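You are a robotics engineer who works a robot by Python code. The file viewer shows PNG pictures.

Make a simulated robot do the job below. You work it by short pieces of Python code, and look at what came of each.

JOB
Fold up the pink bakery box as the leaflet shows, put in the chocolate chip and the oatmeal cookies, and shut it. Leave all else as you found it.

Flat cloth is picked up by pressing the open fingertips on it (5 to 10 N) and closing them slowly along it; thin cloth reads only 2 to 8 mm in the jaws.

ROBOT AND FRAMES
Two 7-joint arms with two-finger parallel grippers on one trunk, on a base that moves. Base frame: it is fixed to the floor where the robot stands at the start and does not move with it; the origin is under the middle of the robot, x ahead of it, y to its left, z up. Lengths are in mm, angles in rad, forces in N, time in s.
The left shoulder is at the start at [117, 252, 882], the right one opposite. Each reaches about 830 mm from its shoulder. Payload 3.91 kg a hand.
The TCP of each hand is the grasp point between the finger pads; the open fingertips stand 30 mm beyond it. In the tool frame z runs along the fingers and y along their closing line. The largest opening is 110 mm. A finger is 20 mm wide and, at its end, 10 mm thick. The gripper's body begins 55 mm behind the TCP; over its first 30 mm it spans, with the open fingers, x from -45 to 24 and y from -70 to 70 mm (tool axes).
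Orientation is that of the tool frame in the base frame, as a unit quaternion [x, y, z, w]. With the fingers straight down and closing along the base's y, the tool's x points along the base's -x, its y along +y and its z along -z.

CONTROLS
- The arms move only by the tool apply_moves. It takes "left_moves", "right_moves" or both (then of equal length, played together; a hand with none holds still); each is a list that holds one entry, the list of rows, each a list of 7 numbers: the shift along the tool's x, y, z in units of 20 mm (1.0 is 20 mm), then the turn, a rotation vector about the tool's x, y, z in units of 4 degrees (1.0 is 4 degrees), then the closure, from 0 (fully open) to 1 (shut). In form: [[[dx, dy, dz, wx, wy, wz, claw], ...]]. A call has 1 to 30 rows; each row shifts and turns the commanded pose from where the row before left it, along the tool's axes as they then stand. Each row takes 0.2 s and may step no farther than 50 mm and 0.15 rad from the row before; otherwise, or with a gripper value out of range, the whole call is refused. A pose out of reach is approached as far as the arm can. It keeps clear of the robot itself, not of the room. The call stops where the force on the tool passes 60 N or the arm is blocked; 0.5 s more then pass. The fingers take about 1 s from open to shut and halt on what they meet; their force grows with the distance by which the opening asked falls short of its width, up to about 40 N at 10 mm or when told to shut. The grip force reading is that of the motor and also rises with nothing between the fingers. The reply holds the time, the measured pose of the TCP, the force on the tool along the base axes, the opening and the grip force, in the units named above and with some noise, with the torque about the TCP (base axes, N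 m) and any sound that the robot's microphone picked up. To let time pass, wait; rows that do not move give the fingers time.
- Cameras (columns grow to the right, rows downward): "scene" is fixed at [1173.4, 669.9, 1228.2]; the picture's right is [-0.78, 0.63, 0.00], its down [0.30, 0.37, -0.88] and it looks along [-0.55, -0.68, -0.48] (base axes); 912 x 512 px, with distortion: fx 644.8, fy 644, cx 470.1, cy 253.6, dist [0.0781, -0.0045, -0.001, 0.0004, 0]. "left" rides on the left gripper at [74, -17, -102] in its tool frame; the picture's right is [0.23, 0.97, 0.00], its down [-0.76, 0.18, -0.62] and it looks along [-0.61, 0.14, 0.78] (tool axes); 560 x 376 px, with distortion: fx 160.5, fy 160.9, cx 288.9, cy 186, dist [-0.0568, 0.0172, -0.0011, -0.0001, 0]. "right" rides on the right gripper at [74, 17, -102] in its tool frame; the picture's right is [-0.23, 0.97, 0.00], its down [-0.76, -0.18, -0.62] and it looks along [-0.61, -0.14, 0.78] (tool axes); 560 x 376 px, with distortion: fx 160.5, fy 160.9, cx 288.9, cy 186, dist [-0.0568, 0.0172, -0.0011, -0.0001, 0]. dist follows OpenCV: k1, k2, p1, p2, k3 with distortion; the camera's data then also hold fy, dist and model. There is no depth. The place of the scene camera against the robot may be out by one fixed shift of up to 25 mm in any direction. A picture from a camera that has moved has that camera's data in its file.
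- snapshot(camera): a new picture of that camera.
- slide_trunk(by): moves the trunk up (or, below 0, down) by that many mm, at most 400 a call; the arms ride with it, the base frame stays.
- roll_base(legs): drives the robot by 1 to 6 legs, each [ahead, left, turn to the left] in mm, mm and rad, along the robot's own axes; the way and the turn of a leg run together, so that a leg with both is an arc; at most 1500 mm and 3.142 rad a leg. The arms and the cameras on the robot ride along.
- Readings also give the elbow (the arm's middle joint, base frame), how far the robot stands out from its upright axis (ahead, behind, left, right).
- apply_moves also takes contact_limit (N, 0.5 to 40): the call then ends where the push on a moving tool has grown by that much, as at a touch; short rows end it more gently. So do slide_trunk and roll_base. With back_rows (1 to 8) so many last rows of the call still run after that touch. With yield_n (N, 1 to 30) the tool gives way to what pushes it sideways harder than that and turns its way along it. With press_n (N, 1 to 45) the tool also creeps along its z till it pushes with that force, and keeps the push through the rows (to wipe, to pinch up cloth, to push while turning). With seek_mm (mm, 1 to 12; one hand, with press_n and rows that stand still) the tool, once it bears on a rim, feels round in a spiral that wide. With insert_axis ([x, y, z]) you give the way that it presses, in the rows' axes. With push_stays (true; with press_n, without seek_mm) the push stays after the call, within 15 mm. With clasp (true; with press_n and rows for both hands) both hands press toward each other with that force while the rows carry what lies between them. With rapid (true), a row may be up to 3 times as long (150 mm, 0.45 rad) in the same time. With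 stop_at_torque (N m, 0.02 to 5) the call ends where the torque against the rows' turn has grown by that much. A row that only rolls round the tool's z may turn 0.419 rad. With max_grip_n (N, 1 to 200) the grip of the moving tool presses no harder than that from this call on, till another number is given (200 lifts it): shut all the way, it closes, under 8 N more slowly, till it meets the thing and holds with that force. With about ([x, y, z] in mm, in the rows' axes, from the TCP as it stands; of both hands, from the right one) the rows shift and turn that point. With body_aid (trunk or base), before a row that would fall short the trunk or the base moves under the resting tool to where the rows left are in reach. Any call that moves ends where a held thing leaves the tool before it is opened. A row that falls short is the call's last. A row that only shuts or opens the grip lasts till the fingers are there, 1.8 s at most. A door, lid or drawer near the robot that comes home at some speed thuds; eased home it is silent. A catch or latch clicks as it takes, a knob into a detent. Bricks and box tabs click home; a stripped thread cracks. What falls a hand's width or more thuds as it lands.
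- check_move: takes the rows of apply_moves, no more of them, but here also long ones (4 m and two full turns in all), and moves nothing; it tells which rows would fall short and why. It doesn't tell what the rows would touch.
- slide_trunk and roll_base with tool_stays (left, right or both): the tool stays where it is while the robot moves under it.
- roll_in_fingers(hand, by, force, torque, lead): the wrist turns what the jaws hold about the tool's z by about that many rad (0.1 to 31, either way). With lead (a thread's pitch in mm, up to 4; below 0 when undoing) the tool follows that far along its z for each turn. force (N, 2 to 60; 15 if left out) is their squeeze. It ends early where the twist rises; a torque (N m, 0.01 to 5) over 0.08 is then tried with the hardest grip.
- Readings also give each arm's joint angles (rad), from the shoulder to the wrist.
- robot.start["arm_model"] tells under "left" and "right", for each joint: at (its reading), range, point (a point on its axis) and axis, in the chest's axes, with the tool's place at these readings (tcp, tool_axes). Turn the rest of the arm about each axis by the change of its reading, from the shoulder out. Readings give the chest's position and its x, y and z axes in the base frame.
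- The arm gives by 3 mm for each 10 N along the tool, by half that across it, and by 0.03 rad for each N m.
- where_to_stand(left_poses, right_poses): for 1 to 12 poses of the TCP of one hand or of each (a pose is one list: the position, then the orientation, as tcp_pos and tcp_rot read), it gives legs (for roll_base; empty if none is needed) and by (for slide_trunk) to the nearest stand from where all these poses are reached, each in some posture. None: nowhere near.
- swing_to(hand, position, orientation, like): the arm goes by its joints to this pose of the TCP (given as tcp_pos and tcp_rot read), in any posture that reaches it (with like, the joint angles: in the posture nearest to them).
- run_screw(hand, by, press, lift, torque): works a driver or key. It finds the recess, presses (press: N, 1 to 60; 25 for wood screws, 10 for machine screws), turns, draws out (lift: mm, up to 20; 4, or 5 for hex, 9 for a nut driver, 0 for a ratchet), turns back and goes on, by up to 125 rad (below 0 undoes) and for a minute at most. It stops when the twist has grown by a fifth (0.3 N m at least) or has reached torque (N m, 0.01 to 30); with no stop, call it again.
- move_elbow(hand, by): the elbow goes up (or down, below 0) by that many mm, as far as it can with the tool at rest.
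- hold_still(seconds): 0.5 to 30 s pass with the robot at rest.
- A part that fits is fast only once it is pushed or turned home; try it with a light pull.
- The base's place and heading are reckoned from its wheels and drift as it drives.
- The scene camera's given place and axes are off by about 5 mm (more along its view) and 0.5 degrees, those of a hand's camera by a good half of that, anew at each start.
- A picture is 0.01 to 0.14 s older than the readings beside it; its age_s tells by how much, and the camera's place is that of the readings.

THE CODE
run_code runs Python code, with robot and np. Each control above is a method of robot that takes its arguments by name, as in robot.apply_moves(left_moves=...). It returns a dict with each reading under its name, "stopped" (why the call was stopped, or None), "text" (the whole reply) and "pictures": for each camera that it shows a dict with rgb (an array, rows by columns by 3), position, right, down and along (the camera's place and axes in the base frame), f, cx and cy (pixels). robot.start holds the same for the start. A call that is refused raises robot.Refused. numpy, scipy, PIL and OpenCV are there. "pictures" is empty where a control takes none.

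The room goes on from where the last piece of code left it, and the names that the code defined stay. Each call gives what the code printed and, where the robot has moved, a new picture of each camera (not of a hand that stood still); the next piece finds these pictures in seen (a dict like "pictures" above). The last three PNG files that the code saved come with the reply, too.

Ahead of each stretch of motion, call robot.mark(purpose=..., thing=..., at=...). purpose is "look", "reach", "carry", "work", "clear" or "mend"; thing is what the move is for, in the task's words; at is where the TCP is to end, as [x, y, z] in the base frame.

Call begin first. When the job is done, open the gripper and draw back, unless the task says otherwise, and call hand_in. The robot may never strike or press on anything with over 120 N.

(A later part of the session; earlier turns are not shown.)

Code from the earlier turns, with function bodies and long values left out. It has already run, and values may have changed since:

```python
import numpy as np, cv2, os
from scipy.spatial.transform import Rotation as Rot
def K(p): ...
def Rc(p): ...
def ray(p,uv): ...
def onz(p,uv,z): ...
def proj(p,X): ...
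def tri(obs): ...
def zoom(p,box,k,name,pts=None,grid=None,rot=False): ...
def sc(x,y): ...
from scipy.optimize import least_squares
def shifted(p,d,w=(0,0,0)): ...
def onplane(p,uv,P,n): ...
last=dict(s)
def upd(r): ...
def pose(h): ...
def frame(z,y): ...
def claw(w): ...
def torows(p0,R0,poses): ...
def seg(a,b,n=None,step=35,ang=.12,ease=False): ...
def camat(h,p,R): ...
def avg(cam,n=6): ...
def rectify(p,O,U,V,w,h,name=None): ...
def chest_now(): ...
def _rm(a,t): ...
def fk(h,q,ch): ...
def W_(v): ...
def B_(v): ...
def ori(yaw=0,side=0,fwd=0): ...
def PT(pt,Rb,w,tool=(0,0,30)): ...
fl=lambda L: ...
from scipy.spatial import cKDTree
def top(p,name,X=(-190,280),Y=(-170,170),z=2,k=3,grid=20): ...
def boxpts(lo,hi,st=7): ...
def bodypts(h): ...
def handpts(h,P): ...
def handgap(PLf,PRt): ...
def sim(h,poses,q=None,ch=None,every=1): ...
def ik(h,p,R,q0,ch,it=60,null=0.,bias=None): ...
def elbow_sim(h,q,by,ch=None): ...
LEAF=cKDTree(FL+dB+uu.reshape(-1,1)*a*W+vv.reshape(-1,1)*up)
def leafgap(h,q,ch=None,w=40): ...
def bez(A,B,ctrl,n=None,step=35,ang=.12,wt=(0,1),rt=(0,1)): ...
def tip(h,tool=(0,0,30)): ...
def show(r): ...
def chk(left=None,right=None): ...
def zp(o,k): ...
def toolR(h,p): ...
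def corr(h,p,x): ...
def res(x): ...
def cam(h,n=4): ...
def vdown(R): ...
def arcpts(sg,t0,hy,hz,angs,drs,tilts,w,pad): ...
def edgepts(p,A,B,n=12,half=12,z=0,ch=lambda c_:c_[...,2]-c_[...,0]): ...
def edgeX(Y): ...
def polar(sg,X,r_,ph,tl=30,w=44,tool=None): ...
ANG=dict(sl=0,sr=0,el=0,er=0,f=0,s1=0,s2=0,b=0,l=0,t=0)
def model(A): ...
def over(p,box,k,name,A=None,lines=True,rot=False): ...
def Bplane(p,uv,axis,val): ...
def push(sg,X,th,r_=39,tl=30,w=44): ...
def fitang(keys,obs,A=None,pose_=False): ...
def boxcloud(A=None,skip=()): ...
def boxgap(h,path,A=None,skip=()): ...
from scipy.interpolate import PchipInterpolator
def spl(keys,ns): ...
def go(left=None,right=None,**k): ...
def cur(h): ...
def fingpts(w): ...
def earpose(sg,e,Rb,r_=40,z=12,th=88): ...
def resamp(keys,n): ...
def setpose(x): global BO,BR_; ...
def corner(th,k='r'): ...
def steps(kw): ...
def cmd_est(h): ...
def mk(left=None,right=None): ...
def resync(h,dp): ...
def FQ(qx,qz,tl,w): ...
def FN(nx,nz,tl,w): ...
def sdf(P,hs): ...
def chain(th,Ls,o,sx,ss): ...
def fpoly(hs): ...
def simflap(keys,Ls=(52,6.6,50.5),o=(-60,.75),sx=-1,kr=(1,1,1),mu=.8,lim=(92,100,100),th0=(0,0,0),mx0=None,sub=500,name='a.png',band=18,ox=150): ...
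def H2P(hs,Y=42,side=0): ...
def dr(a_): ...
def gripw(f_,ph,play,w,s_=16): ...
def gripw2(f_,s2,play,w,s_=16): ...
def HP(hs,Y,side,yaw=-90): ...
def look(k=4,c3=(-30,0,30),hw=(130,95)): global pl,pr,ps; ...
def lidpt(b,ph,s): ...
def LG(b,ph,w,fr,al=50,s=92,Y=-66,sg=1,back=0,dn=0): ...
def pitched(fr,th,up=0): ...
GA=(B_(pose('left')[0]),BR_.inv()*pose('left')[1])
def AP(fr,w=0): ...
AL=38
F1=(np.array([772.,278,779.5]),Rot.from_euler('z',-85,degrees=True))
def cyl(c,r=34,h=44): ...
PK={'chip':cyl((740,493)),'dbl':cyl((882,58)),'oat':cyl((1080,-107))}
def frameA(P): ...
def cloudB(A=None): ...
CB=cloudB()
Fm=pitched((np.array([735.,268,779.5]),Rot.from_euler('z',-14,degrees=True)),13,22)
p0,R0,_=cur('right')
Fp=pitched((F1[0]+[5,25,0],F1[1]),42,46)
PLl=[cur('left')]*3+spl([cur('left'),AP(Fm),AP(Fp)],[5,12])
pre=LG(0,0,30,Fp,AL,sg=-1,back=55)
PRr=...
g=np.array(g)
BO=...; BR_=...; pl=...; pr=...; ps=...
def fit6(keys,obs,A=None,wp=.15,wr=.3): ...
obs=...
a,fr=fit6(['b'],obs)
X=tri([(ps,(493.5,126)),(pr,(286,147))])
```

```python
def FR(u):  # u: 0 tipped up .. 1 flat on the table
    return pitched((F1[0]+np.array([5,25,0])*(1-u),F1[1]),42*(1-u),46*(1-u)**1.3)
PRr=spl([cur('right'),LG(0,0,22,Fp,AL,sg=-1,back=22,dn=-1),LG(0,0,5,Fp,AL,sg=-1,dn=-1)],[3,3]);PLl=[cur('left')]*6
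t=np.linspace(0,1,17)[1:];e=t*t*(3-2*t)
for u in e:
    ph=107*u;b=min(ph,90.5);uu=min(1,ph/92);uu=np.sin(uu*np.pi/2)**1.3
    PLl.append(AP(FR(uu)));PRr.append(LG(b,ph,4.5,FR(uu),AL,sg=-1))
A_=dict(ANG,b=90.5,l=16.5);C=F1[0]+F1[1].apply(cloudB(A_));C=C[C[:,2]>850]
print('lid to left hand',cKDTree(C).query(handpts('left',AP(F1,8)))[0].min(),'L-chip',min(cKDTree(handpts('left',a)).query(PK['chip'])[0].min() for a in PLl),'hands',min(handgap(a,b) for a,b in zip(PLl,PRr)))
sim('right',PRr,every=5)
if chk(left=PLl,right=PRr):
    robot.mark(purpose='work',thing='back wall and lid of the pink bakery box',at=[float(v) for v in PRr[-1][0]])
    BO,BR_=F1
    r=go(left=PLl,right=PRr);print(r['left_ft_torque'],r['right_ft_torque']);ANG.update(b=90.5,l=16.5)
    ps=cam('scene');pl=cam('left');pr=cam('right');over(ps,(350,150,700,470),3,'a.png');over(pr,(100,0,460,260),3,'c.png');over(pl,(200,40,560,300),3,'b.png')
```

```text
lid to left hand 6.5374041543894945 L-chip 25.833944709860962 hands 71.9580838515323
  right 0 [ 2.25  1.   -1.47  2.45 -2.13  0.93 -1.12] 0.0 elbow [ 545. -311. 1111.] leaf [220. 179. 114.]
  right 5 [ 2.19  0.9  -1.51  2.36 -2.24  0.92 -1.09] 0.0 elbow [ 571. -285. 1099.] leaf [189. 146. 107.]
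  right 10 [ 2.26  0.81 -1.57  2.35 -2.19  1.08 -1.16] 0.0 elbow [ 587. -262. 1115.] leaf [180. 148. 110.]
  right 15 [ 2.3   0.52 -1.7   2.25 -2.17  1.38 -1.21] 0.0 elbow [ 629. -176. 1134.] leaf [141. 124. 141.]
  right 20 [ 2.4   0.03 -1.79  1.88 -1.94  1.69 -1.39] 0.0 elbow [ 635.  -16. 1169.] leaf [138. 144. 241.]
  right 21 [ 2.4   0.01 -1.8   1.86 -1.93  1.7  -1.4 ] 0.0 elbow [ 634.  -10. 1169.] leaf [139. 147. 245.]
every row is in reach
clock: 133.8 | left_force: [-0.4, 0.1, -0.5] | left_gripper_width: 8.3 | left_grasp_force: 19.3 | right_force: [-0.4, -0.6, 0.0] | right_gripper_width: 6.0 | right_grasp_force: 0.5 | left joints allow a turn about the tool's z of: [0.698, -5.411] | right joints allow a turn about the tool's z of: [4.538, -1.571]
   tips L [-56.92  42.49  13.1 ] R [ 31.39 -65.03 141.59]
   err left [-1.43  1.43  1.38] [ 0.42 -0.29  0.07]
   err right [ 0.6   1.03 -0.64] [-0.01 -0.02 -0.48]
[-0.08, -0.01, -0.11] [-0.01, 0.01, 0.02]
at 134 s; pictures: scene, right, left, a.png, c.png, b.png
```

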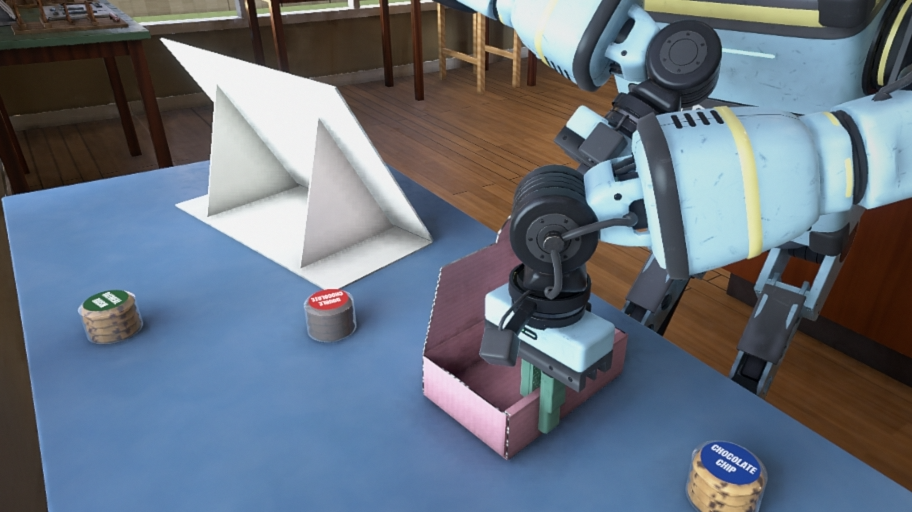

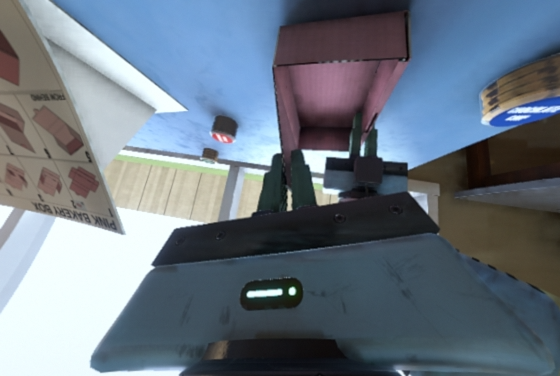

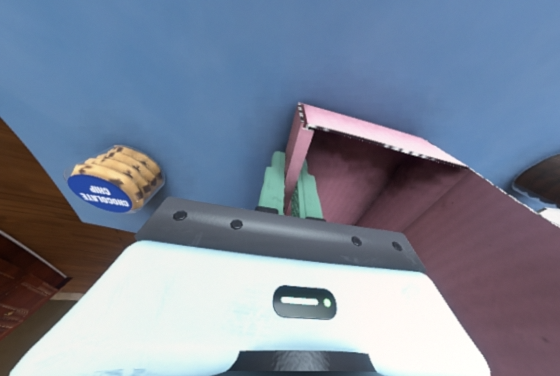

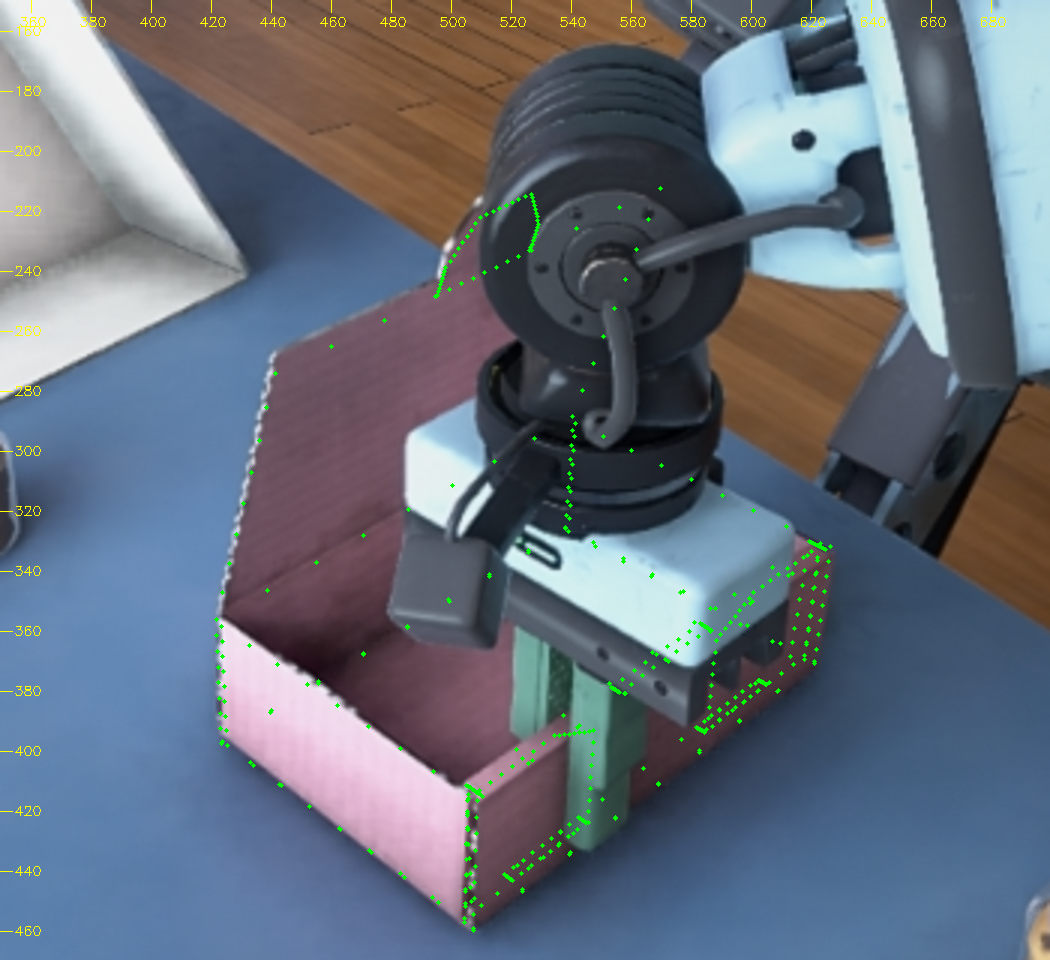

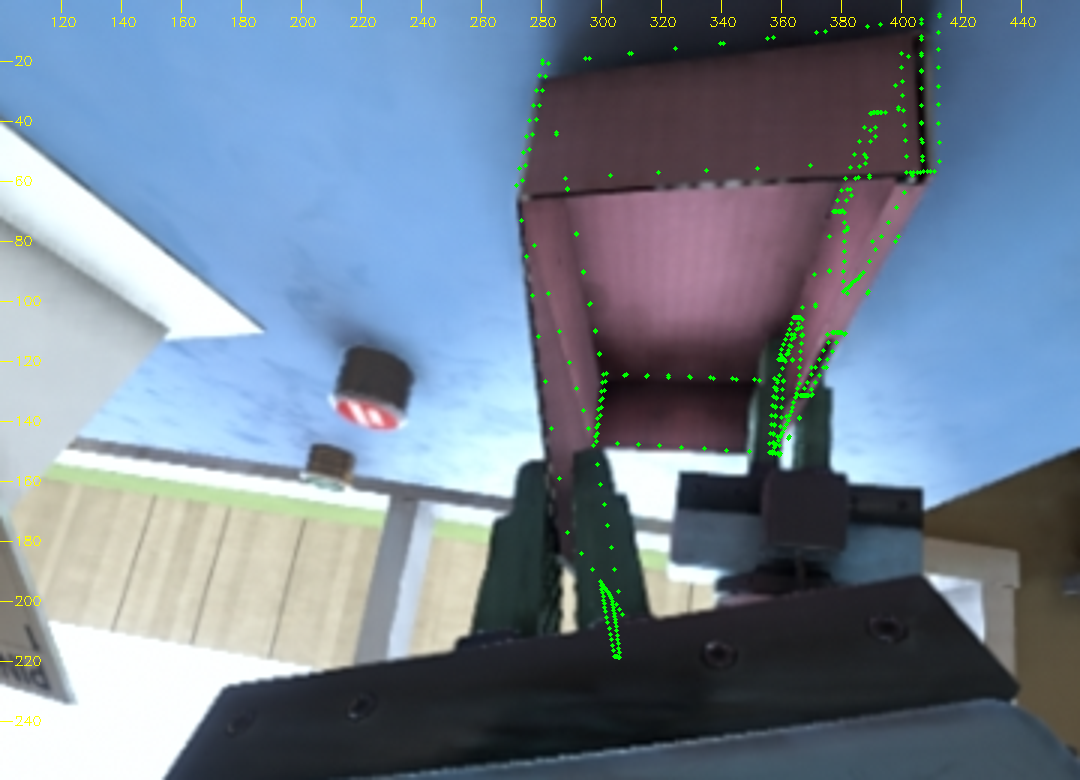

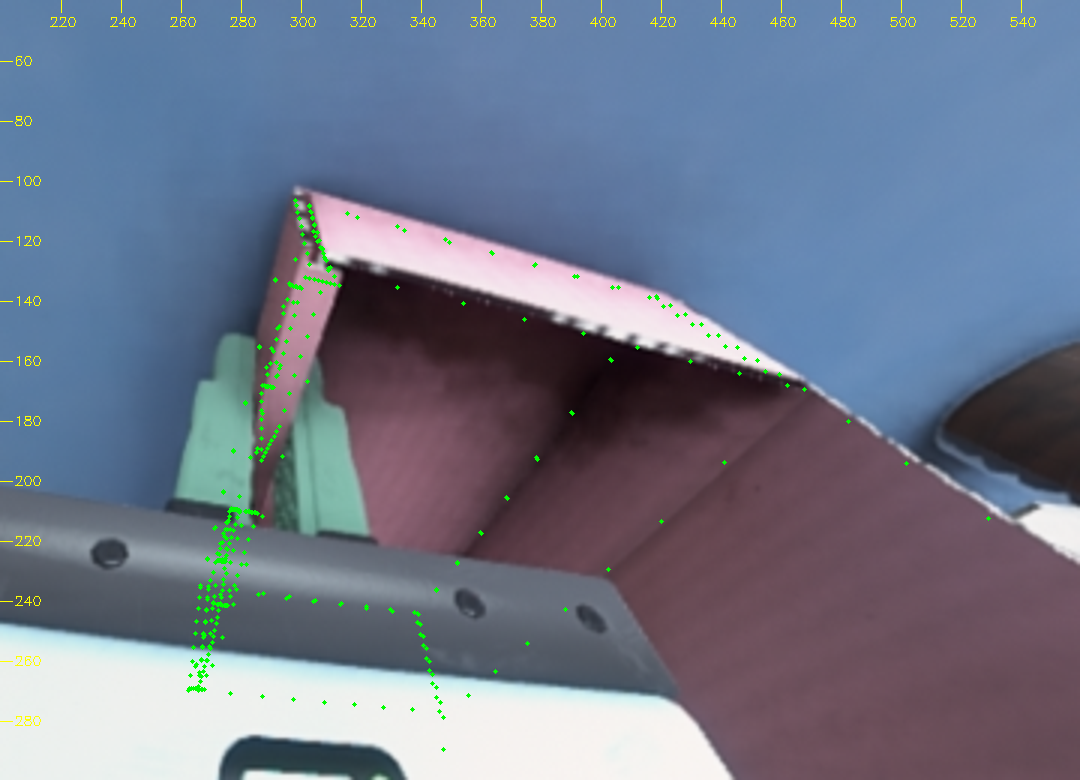

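```python
F2=(F1[0]+F1[1].apply([0,0,0]),F1[1])
kk=PchipInterpolator([0,4,8,13],[(90.5,107),(56,111),(22,114),(36,86)])(np.arange(1,14))
c_=cur('right');PRr=[(c_[0],c_[1],0)]+[LG(b,ph,0,F2,AL,sg=-1) for b,ph in kk]
a_=cur('left');PLl=[(a_[0]-[0,0,1.5],a_[1],0)]
print([int(cKDTree((lambda C:C[C[:,2]>850])(W_(cloudB(dict(ANG,b=b,l=ph-b))))).query(handpts('left',AP(F1,8)))[0].min()) for b,ph in kk])
sim('right',PRr,every=4)
if chk(left=PLl,right=PRr):
    robot.mark(purpose='work',thing='lid of the pink bakery box',at=[float(v) for v in PRr[-1][0]])
    r=go(left=PLl,right=PRr);print(r['left_ft_torque'],r['right_ft_torque']);ANG.update(b=36,l=50)
    ps=cam('scene');pl=cam('left');pr=cam('right');over(ps,(350,150,700,470),3,'a.png');over(pr,(200,0,500,260),3,'c.png');over(pl,(200,40,560,300),3,'b.png')
```

```text
[12, 17, 21, 24, 27, 28, 28, 28, 31, 41, 55, 72, 83]
  right 0 [ 2.41  0.01 -1.8   1.86 -1.93  1.7  -1.4 ] 0.0 elbow [ 633.  -10. 1169.] leaf [140. 148. 245.]
  right 4 [ 2.4   0.04 -1.85  1.9  -1.94  1.72 -1.41] 0.0 elbow [ 635.  -19. 1168.] leaf [137. 141. 227.]
  right 8 [ 2.37  0.03 -1.91  1.91 -1.97  1.73 -1.4 ] 0.0 elbow [ 638.  -19. 1156.] leaf [128. 130. 212.]
  right 12 [ 2.37  0.32 -1.84  2.14 -2.09  1.54 -1.28] 0.0 elbow [ 639. -113. 1153.] leaf [134. 115. 158.]
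  right 13 [ 2.35  0.45 -1.81  2.22 -2.15  1.44 -1.24] 0.0 elbow [ 632. -156. 1145.] leaf [141. 121. 136.]
every row is in reach
Traceback (most recent call last):
  File "code96", line 10, in <module>
    r=go(left=PLl,right=PRr);print(r['left_ft_torque'],r['right_ft_torque']);ANG.update(b=36,l=50)
  File "code39", line 10, in go
    r=upd(robot.apply_moves(**mk(left,right),**k));show(r)
          ~~~~~~~~~~~~~~~~~^^^^^^^^^^^^^^^^^^^^^^
Refused: row 14 steps farther than a row can; nothing moved
at 134 s; pictures: scene
```

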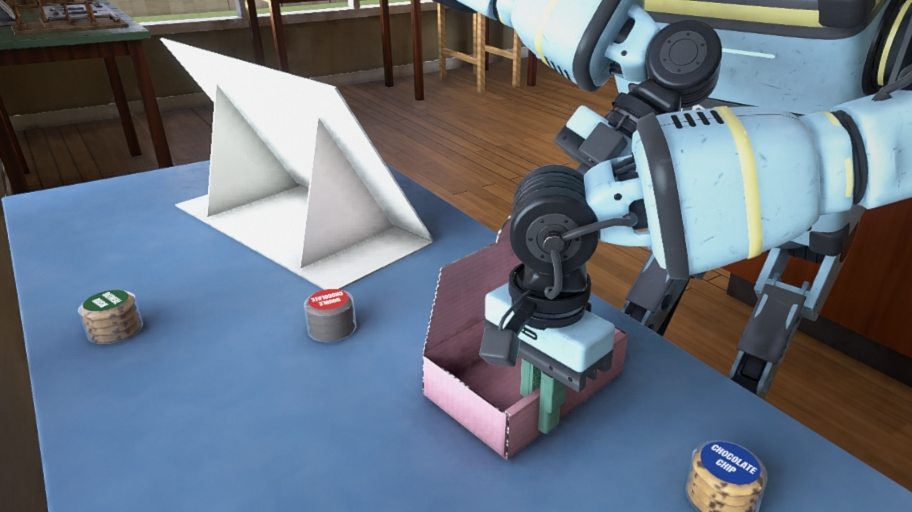

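```python
kk=PchipInterpolator([-1,0,4,8,15,16],[(90.5,107),(90.5,107),(56,111),(22,114),(36,86),(36,86)])(np.arange(1,16))
c_=cur('right');PRr=[(c_[0],c_[1],0)]+[LG(b,ph,0,F2,AL,sg=-1) for b,ph in kk]
robot.mark(purpose='work',thing='lid of the pink bakery box',at=[float(v) for v in PRr[-1][0]])
r=go(left=PLl,right=PRr);print(r['left_ft_torque'],r['right_ft_torque']);ANG.update(b=36,l=50)
ps=cam('scene');pl=cam('left');pr=cam('right');over(ps,(350,150,700,470),3,'a.png');over(pr,(200,0,500,260),3,'c.png');over(pl,(200,40,560,300),3,'b.png')
```

```text
clock: 137.3 | left_force: [0.1, -0.8, 1.5] | left_gripper_width: 8.3 | left_grasp_force: 18.8 | right_force: [1.0, 1.4, -0.2] | right_gripper_width: 1.4 | right_grasp_force: 21.7 | left joints allow a turn about the tool's z of: [0.698, -5.411] | right joints allow a turn about the tool's z of: [4.712, -2.094]
   tips L [-56.62  41.04  13.1 ] R [106.33 -67.13 124.64]
   err left [-1.25  0.11  2.88] [ 0.18 -0.51  0.18]
   err right [-1.4  -1.16  0.64] [ 0.06  0.23 -0.39]
[-0.05, 0.13, -0.06] [0.05, -0.02, -0.07]
at 137 s; pictures: scene, right, a.png, c.png, b.png
```

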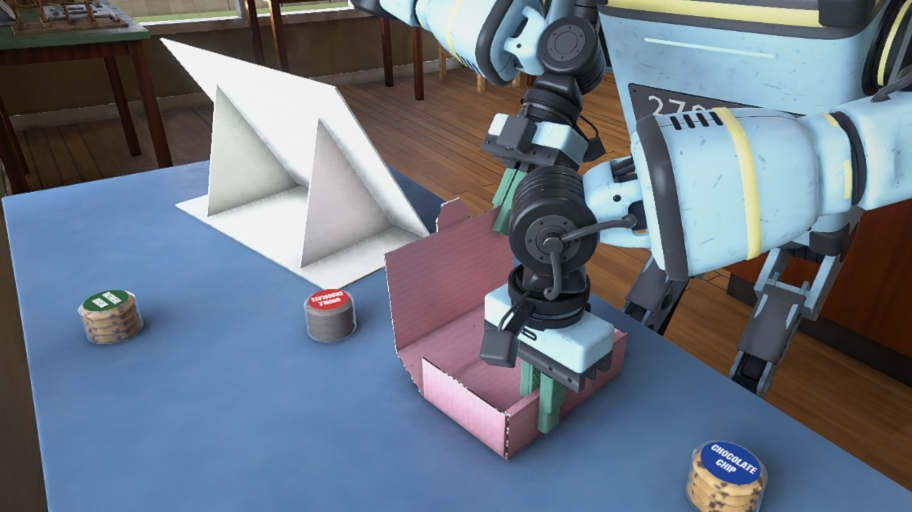

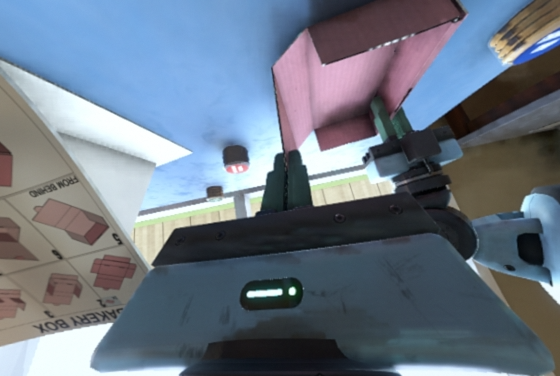

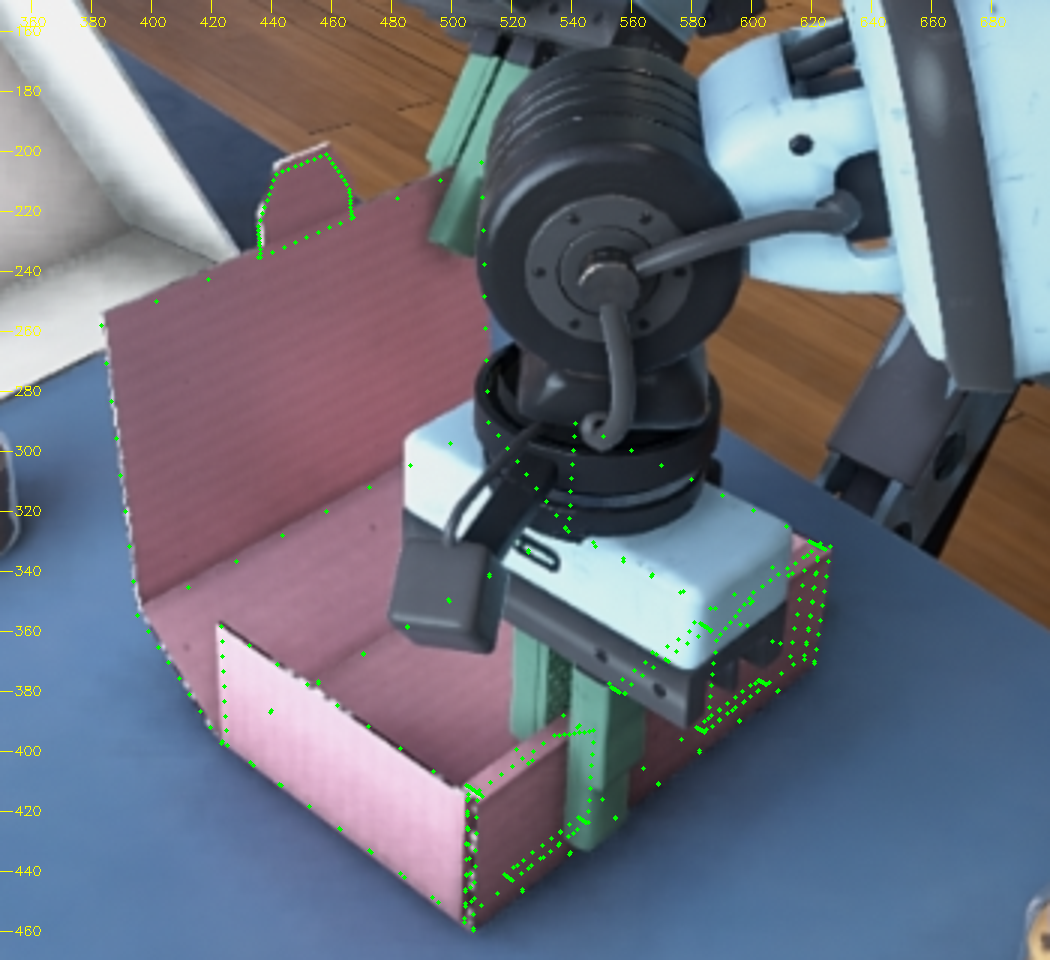

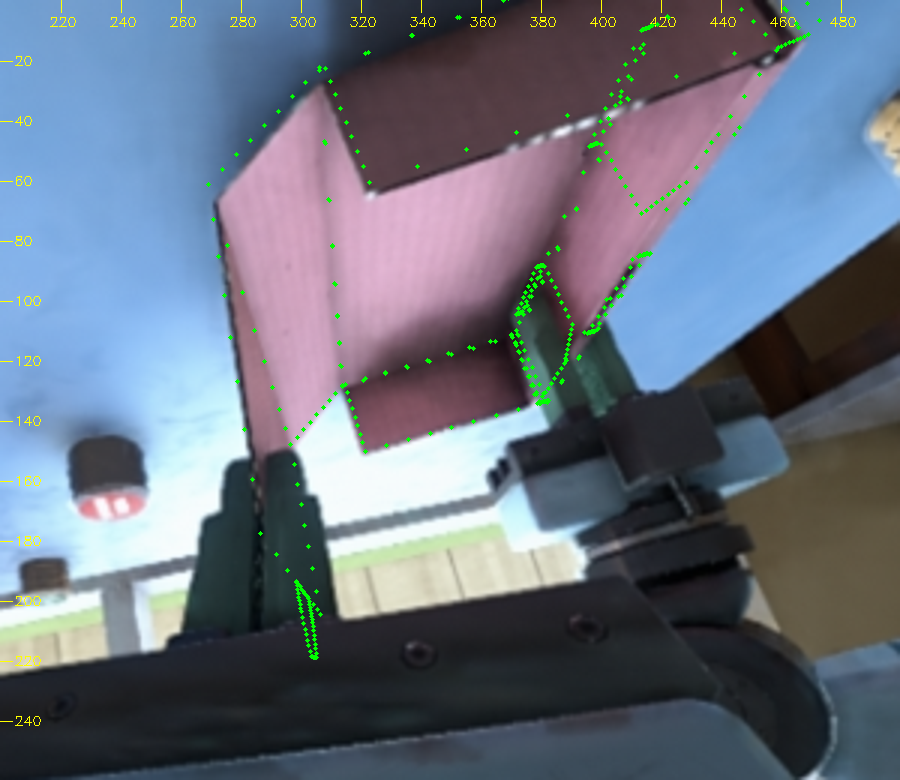

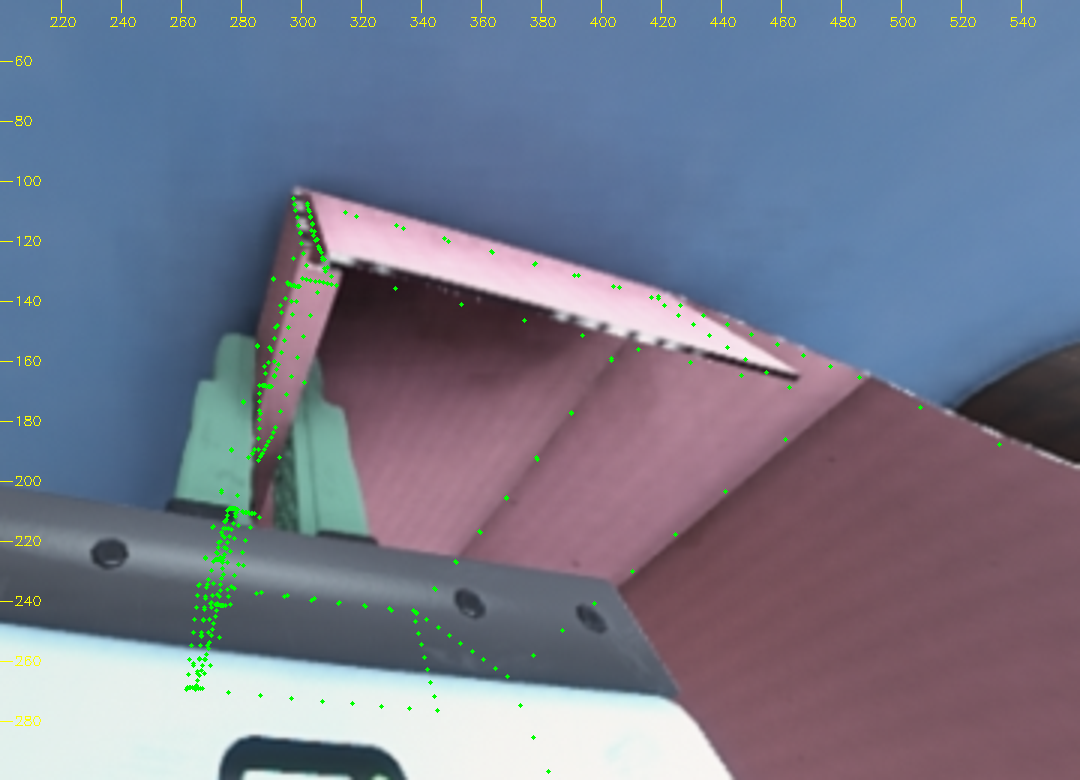

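```python
obs=[(ps,'l',1,(384.5,254)),(ps,'l',0,(397,351)),(ps,'sl',2,(423,357.5)),(ps,'f',0,(507,459)),(ps,'f',1,(508,415)),(ps,'f',2,(627,332.5)),(ps,'t',2,(441.5,204.5)),(ps,'t',3,(459,197.5)),(pr,'sr',2,(323,64.5)),(pr,'sr',1,(307,27.5)),(pr,'l',3,(271.5,67)),(pr,'sl',2,(321,150)),(pr,'f',2,(466,16)),(pl,'sl',2,(465.5,164.5)),(pl,'f',0,(297.5,102.5)),(pl,'l',0,(490,164.5)),(pl,'sl',3,(308,124.5))]
x=fitang(['b','l','t'],obs,pose_=True);setpose(x);ANG.update(zip(['b','l','t'],x))
T_=lidpt(ANG['b'],ANG['b']+ANG['l'],114.2);print('T',T_,'right tip',tip('right'),lidpt(ANG['b'],ANG['b']+ANG['l'],91))
print([Bplane(ps,uv,0,T_[0]+d) for uv,d in[((441.5,204.5),2),((459,197.5),2),((436,232),0),((468.5,217.5),0)]])
def TK(c,z,w,Y=4,side=3,fwd=0): return PT([T_[0]+c,Y,T_[1]+z],ori(-90,side,fwd),w)
a_=cur('left');t0=tip('left')
ks=[a_,PT([t0[0],t0[1],16],ori(-90),24),PT([-50,41,75],ori(-90,1),30),PT([10,36,160],ori(-90,2),30),TK(-8,44,30,18),TK(33,36,30,6)]
P1=spl(ks,[2,3,3,3,3])
print(boxgap('left',resamp([a_]+P1,28)));print([int(handgap(p,cur('right'))) for p in P1])
P2=spl([P1[-1],TK(30,21,30),TK(12,14,30),TK(4,3,30),TK(0.5,-10,30,fwd=-2),TK(-2,-18,16,fwd=-3)],[2,3,2,2,3]);print([int(handgap(p,cur('right'))) for p in P2])
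q=sim('left',P1+P2,every=4);chk(left=P1+P2);print(steps(mk(left=P1+P2)))
def armgap(ql,qr,ch=None):
    ch=ch or chest_now();t=np.linspace(0,1,12)[:,None];S=[]
    for h,q in(('left',ql),('right',qr)):
        P=fk(h,q,ch)[2];S.append(np.vstack([P[1]+(P[3]-P[1])*t,P[3]+(P[5]-P[3])*t]))
    return cKDTree(S[0]).query(S[1])[0].min()-135
print(armgap(q,last['right_joint angles']))
```

```text
{'b': np.float64(43.3), 'l': np.float64(42.9), 't': np.float64(-1.6), 'dx': np.float64(0.5), 'dy': np.float64(2.5), 'dyaw': np.float64(0.3)} [-0.9  1.8 -1.5  2.7 -1.9  1.9 -1.4  1.9 -1.3  2.6 -2.8 -0.4  0.1  0.4 -0.4  0.7 -1.3 -0.9  0.3 -1.4  2.9 -0.2  0.3  0.7  2.  -4.8  0.8  0.8  0.6
  0.1  2.3 -0.   1.4  1.5]
T [104.49 151.39] right tip [105.56 -70.15 124.64] [102.95 128.24]
[array([106.49,  12.76, 180.1 ]), array([106.49, -12.02, 180.19]), array([104.49,  23.23, 152.98]), array([104.49, -23.77, 153.71])]
[0, 4, 6, 8, 9, 9, 9, 8, 11, 22, 35, 50, 62, 61, 64, 68, 56, 43, 28, 15, 15, 16, 21, 17, 15, 13, 11, 9]
[106, 106, 106, 105, 108, 112, 102, 102, 98, 93, 92, 88, 84, 78]
[72, 67, 65, 64, 62, 60, 57, 55, 53, 53, 52, 52]
  left 0 [ 2.18  0.29 -1.91  1.24  1.74 -1.29 -2.24] 0.0 elbow [ 584.  533. 1092.] leaf [535. 334. 300.]
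  left 4 [ 2.27  0.28 -1.86  1.22  1.81 -1.4  -2.25] 0.0 elbow [ 582.  529. 1123.] leaf [535. 329. 287.]
  left 8 [ 2.39  0.03 -1.77  0.98  1.94 -1.6  -2.23] 0.0 elbow [ 588.  447. 1166.] leaf [467. 266. 194.]
  left 12 [ 2.4  -0.23 -1.74  0.71  1.97 -1.66 -2.22] 0.0 elbow [ 580.  359. 1164.] leaf [393. 194. 105.]
  left 16 [ 2.37 -0.2  -1.76  0.8   1.96 -1.61 -2.17] 0.0 elbow [ 584.  368. 1156.] leaf [397. 182. 103.]
  left 20 [ 2.36 -0.12 -1.77  0.92  1.95 -1.57 -2.14] 0.0 elbow [ 589.  396. 1154.] leaf [419. 196. 124.]
  left 24 [ 2.34 -0.14 -1.81  0.92  1.93 -1.57 -2.14] 0.0 elbow [ 590.  391. 1145.] leaf [412. 183. 123.]
  left 25 [ 2.33 -0.14 -1.81  0.92  1.92 -1.57 -2.14] 0.0 elbow [ 590.  391. 1145.] leaf [412. 183. 123.]
left hand would fall short: row 13 (row 13: the arm would meet the robot's body; short by 15.0 mm and 0.0 rad; another posture of the arm reaches the last pose; with body_aid the robot looks for a place from which the rows are in reach)
{'left_moves': (39, np.float64(0.02))}
52.746680186249705
at 137 s; pictures: scene
```

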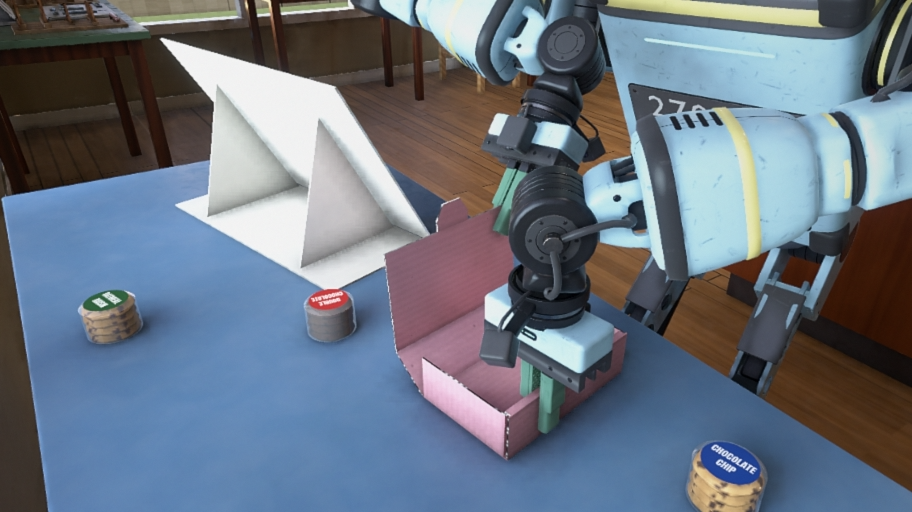

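```python
T_=np.array([106,151.5])
def TN(nx,nz,w,fwd,Y=4,side=3):
    "by the inner lower corner of the finger on the tray's side"
    return HP(FN(T_[0]+nx,T_[1]+nz,fwd,w),Y,side)
ks=[a_,PT([t0[0],t0[1],16],ori(-90),24),PT([-50,41,75],ori(-90,1,2),28),PT([10,36,160],ori(-90,2,10),26),TN(-18,42,24,17,18),TN(22,37,24,19,6)]
P1=spl(ks,[2,3,3,3,3])
P2=spl([P1[-1],TN(21,22,24,17),TN(-1,16,26,12),TN(-11,4,28,6),TN(-15,-10,30,0),TN(-11,-18,17,-3)],[2,3,2,2,3])
print(boxgap('left',resamp([a_]+P1+P2[:2],32)));print(min(int(handgap(p,cur('right'))) for p in P1+P2))
q=sim('left',P1+P2,every=4)
if chk(left=P1+P2):
    robot.mark(purpose='reach',thing='lid tab of the pink bakery box',at=[float(v) for v in P1[-1][0]])
    r=go(left=P1)
    ps=cam('scene');pl=cam('left');pr=cam('right');over(ps,(350,150,700,470),3,'a.png');over(pr,(200,0,500,260),3,'c.png');over(pl,(140,40,420,240),4,'b.png')
```

```text
[0, 4, 6, 8, 9, 9, 8, 7, 10, 21, 35, 48, 64, 75, 80, 72, 59, 46, 31, 22, 21, 21, 17, 14, 11, 9, 11, 12, 11, 9, 8, 7]
52
  left 0 [ 2.18  0.29 -1.91  1.24  1.74 -1.29 -2.24] 0.0 elbow [ 584.  533. 1092.] leaf [535. 334. 300.]
  left 4 [ 2.26  0.3  -1.85  1.23  1.82 -1.38 -2.26] 0.0 elbow [ 580.  536. 1121.] leaf [542. 336. 291.]
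  left 8 [ 2.35  0.18 -1.7   1.12  1.99 -1.45 -2.24] 0.0 elbow [ 585.  496. 1155.] leaf [509. 308. 214.]
  left 12 [ 2.35  0.02 -1.64  1.04  2.03 -1.39 -2.16] 0.0 elbow [ 590.  443. 1156.] leaf [460. 250. 138.]
  left 16 [ 2.34 -0.   -1.67  1.05  2.   -1.39 -2.13] 0.0 elbow [ 592.  435. 1151.] leaf [451. 231. 125.]
  left 20 [ 2.35 -0.04 -1.75  1.01  1.97 -1.48 -2.13] 0.0 elbow [ 591.  422. 1154.] leaf [441. 217. 133.]
  left 24 [ 2.34 -0.14 -1.82  0.92  1.94 -1.56 -2.14] 0.0 elbow [ 590.  391. 1146.] leaf [412. 183. 122.]
  left 25 [ 2.34 -0.14 -1.82  0.91  1.94 -1.56 -2.14] 0.0 elbow [ 590.  390. 1146.] leaf [411. 182. 122.]
every row is in reach
clock: 140.5 | left_force: [-0.6, 0.3, 0.3] | left_gripper_width: 24.2 | left_grasp_force: 0.0 | right_force: [0.4, -0.4, 0.1] | right_gripper_width: 1.4 | right_grasp_force: 21.2 | left joints allow a turn about the tool's z of: [0.873, -5.411]
   tips L [139.84   7.47 194.45] R [106.   -70.49 124.42]
   err left [0.54 1.27 2.07] [0.35 0.1  0.18]
at 141 s; pictures: scene, left, a.png, c.png, b.png
```

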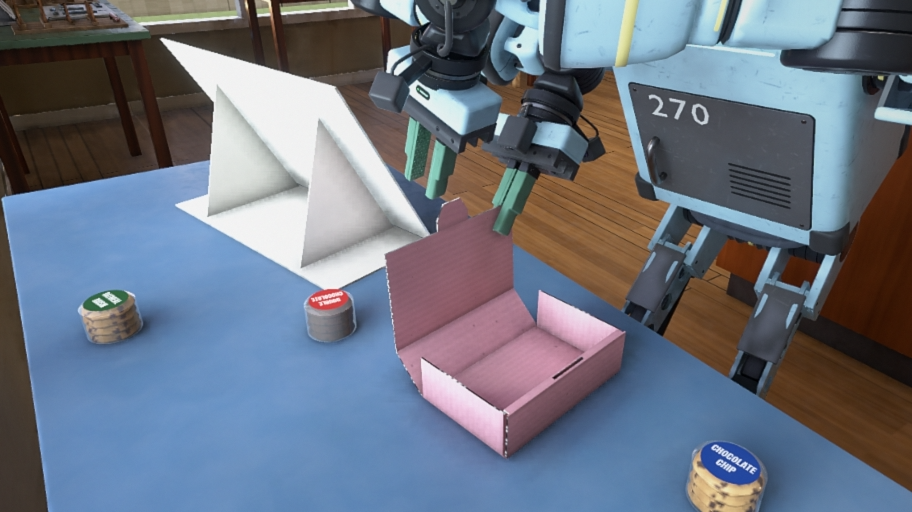

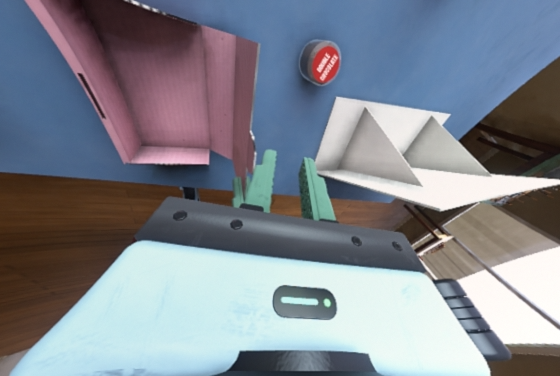

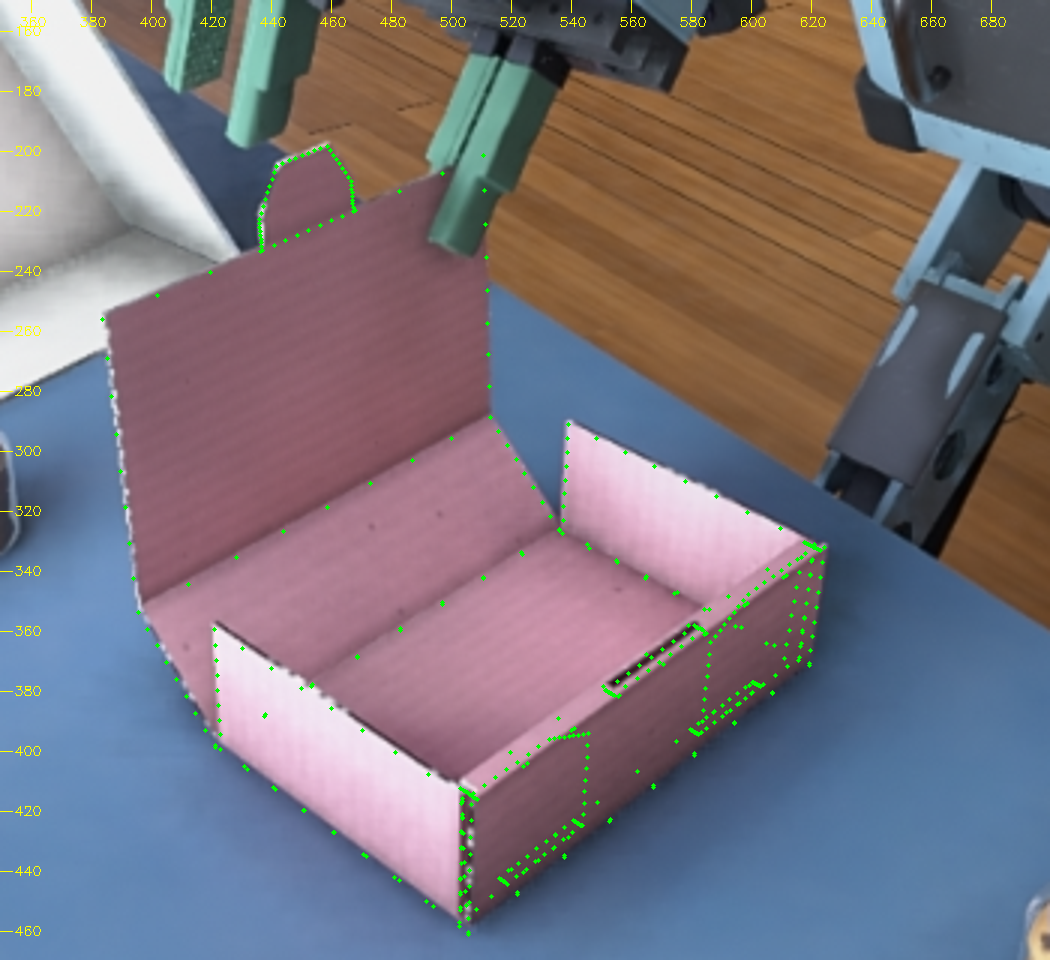

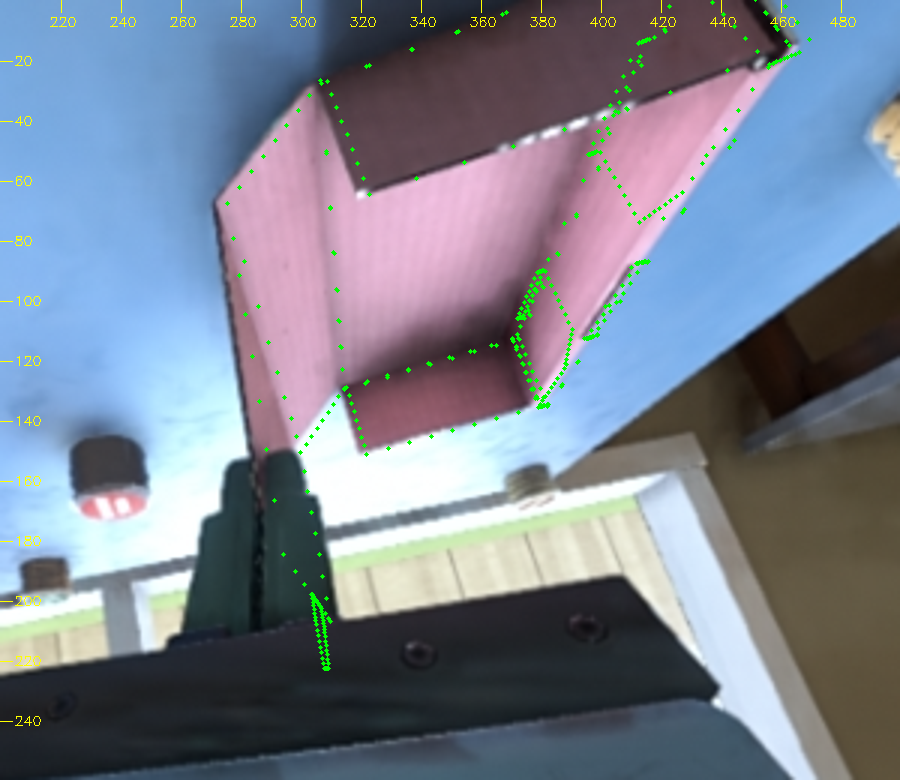

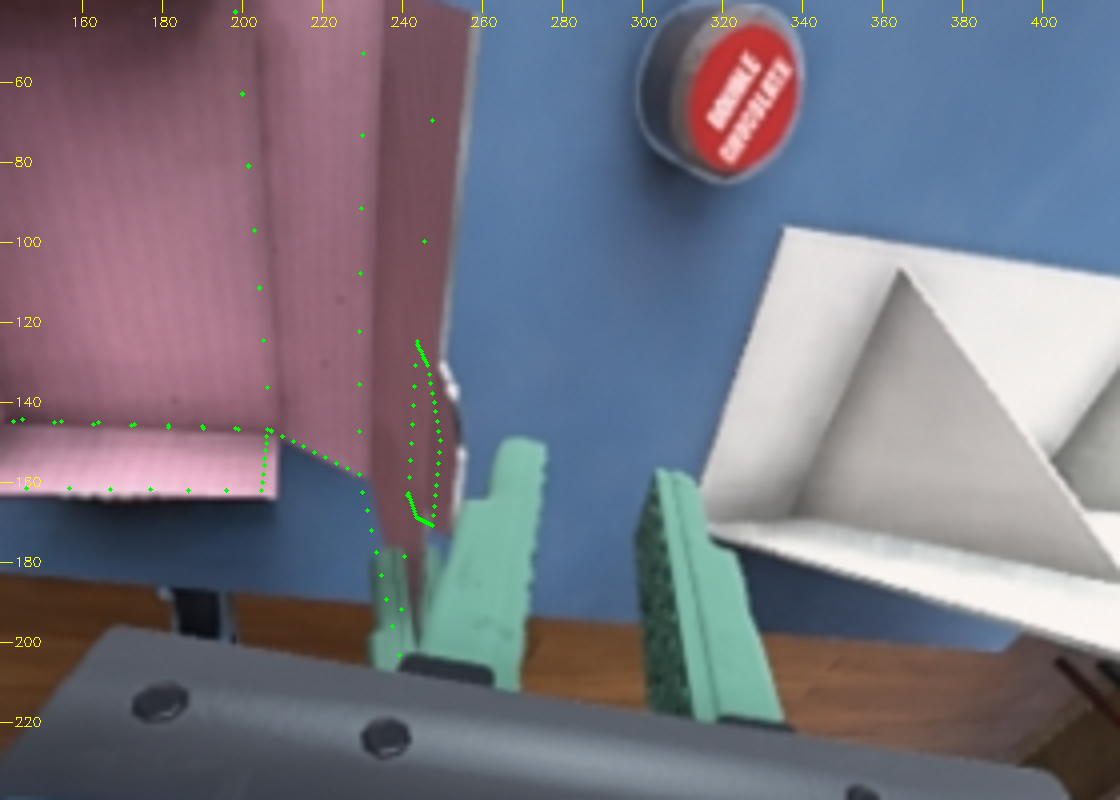

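```python
pl=cam('left',8);zoom(pl,(225,110,295,190),12,'b.png',grid=10)
print(Bplane(pl,(249.5,130),1,23),Bplane(pl,(255,153),1,12),Bplane(pl,(258.5,42.5),1,91.3))
for a,b in[((249.5,130),(436,232)),((255,153),(441.5,204.5)),((258.5,42.5),(384.5,254))]:
    X=tri([(pl,a),(ps,b)]);print(B_(X[0]),X[1])
p_,R_=pose('left');pts=[p_+R_.apply([x_,y_,30]) for x_ in(-10,10) for y_ in(-22,-12,12,22)]
p_,R_=pose('right');pts+=[p_+R_.apply([x_,y_,30]) for x_ in(-10,10) for y_ in(-10.7,10.7)]
zoom(ps,(390,140,540,260),8,'a.png',pts=proj(ps,np.array(pts)),grid=10);print(proj(pl,np.array(pts[8:])))
```

```text
[108.33  23.   162.65] [111.05  12.   184.57] [ -86.94   91.3  1269.27]
[110.94  17.13 148.65] [0.39085934650003795, 0.39085934649998744]
[112.96   6.93 176.2 ] [0.06706533060517651, 0.06706533060499605]
[110.85  86.48 149.11] [0.7773687508925343, 0.7773687508923166]
[[247.75 177.89]
 [232.13 178.74]
 [245.26 180.62]
 [230.75 181.51]]
at 141 s; pictures: b.png, a.png
```

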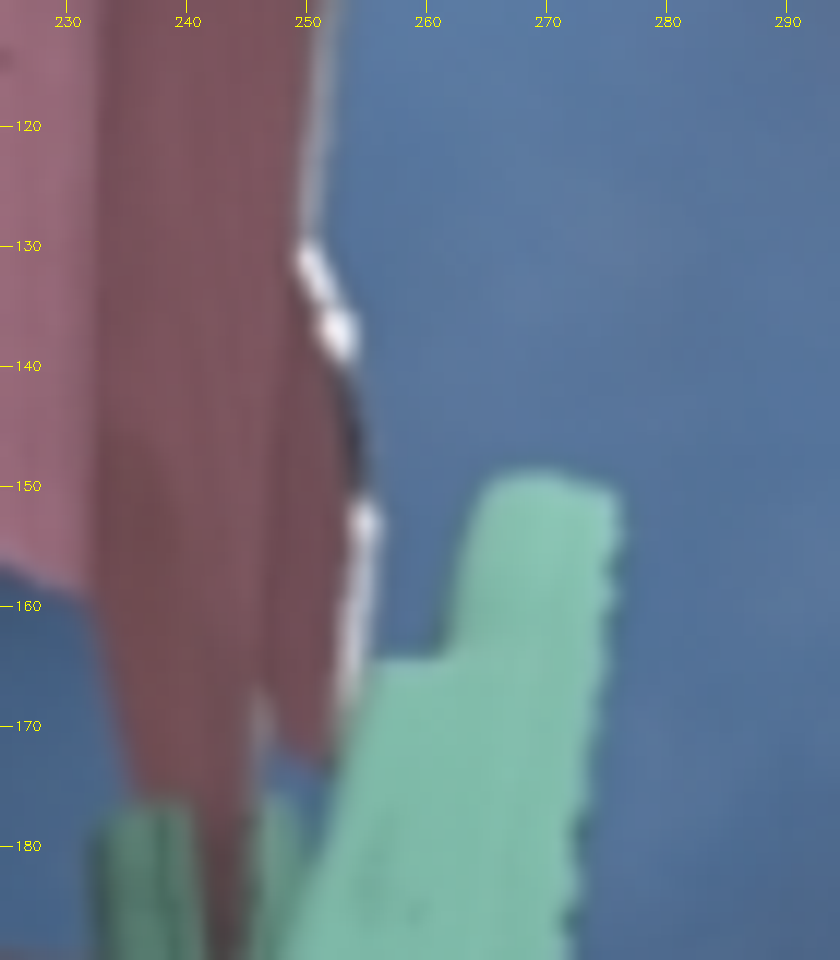

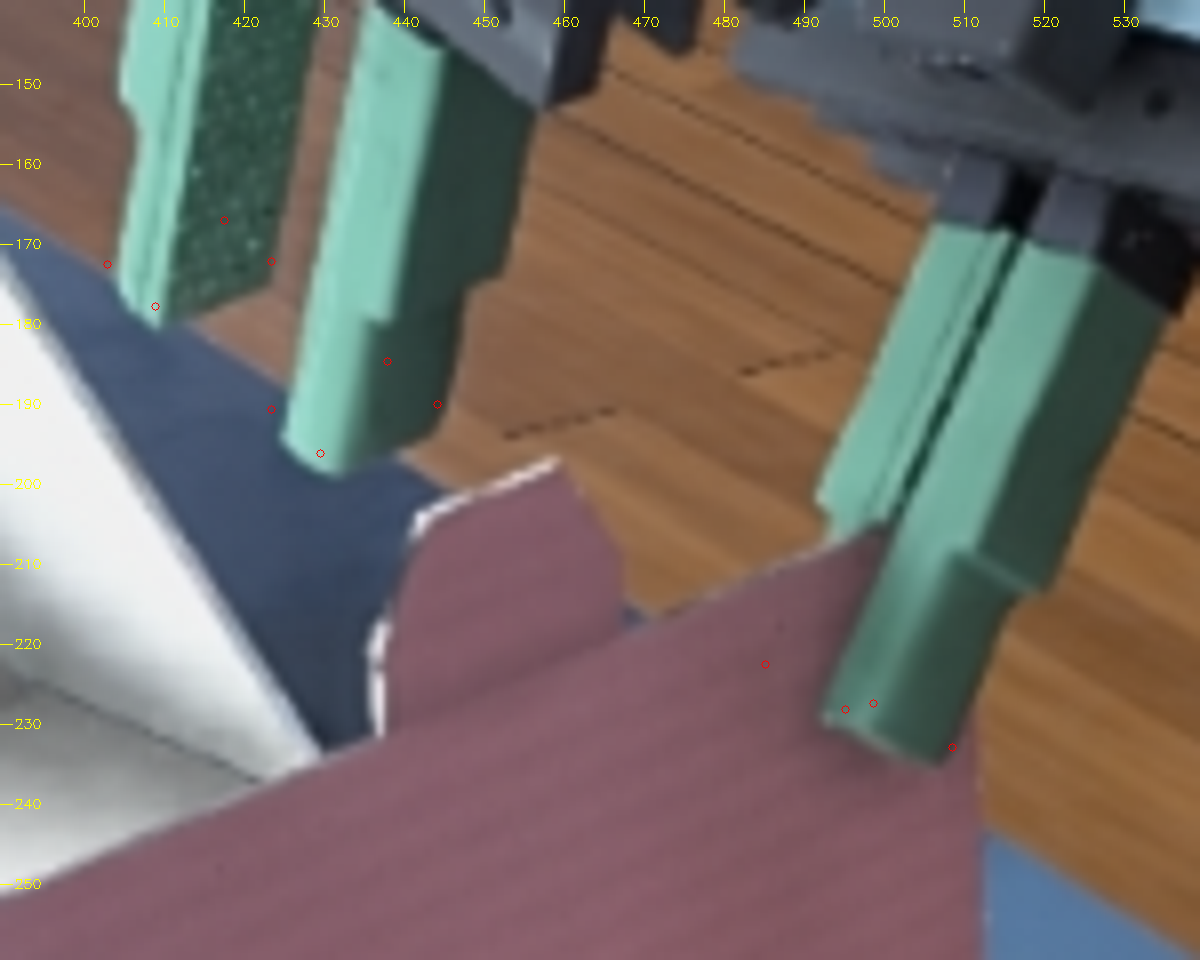

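```python
T_=np.array([109.5,152.])
P2=spl([cur('left'),TN(21,23,24,17,1),TN(-1,16,26,12,0),TN(-11,4,28,6,0),TN(-15,-10,30,1,0)],[2,3,2,2])
print(min(int(handgap(p,cur('right'))) for p in P2))
if chk(left=P2):
    robot.mark(purpose='work',thing='lid tab of the pink bakery box',at=[float(v) for v in P2[-1][0]])
    r=go(left=P2);print(r['left_ft_torque'],r['right_ft_torque'])
    ps=cam('scene');pl=cam('left');zoom(ps,(400,160,540,280),8,'a.png',grid=10);zoom(pl,(235,90,335,190),9,'b.png',grid=10)
```

```text
49
every row is in reach
clock: 142.8 | left_force: [-1.0, -0.5, 0.8] | left_gripper_width: 29.9 | left_grasp_force: 0.0 | right_force: [-1.1, -0.2, -0.1] | right_gripper_width: 1.4 | right_grasp_force: 21.8 | left joints allow a turn about the tool's z of: [0.873, -2.967]
   tips L [109.26   1.14 143.44] R [106.33 -69.17 123.39]
   err left [-0.32  0.91  1.18] [ 0.42 -0.14  0.28]
[0.0, -0.04, -0.05] [-0.02, 0.07, 0.02]
at 143 s; pictures: scene, left, a.png, b.png
```

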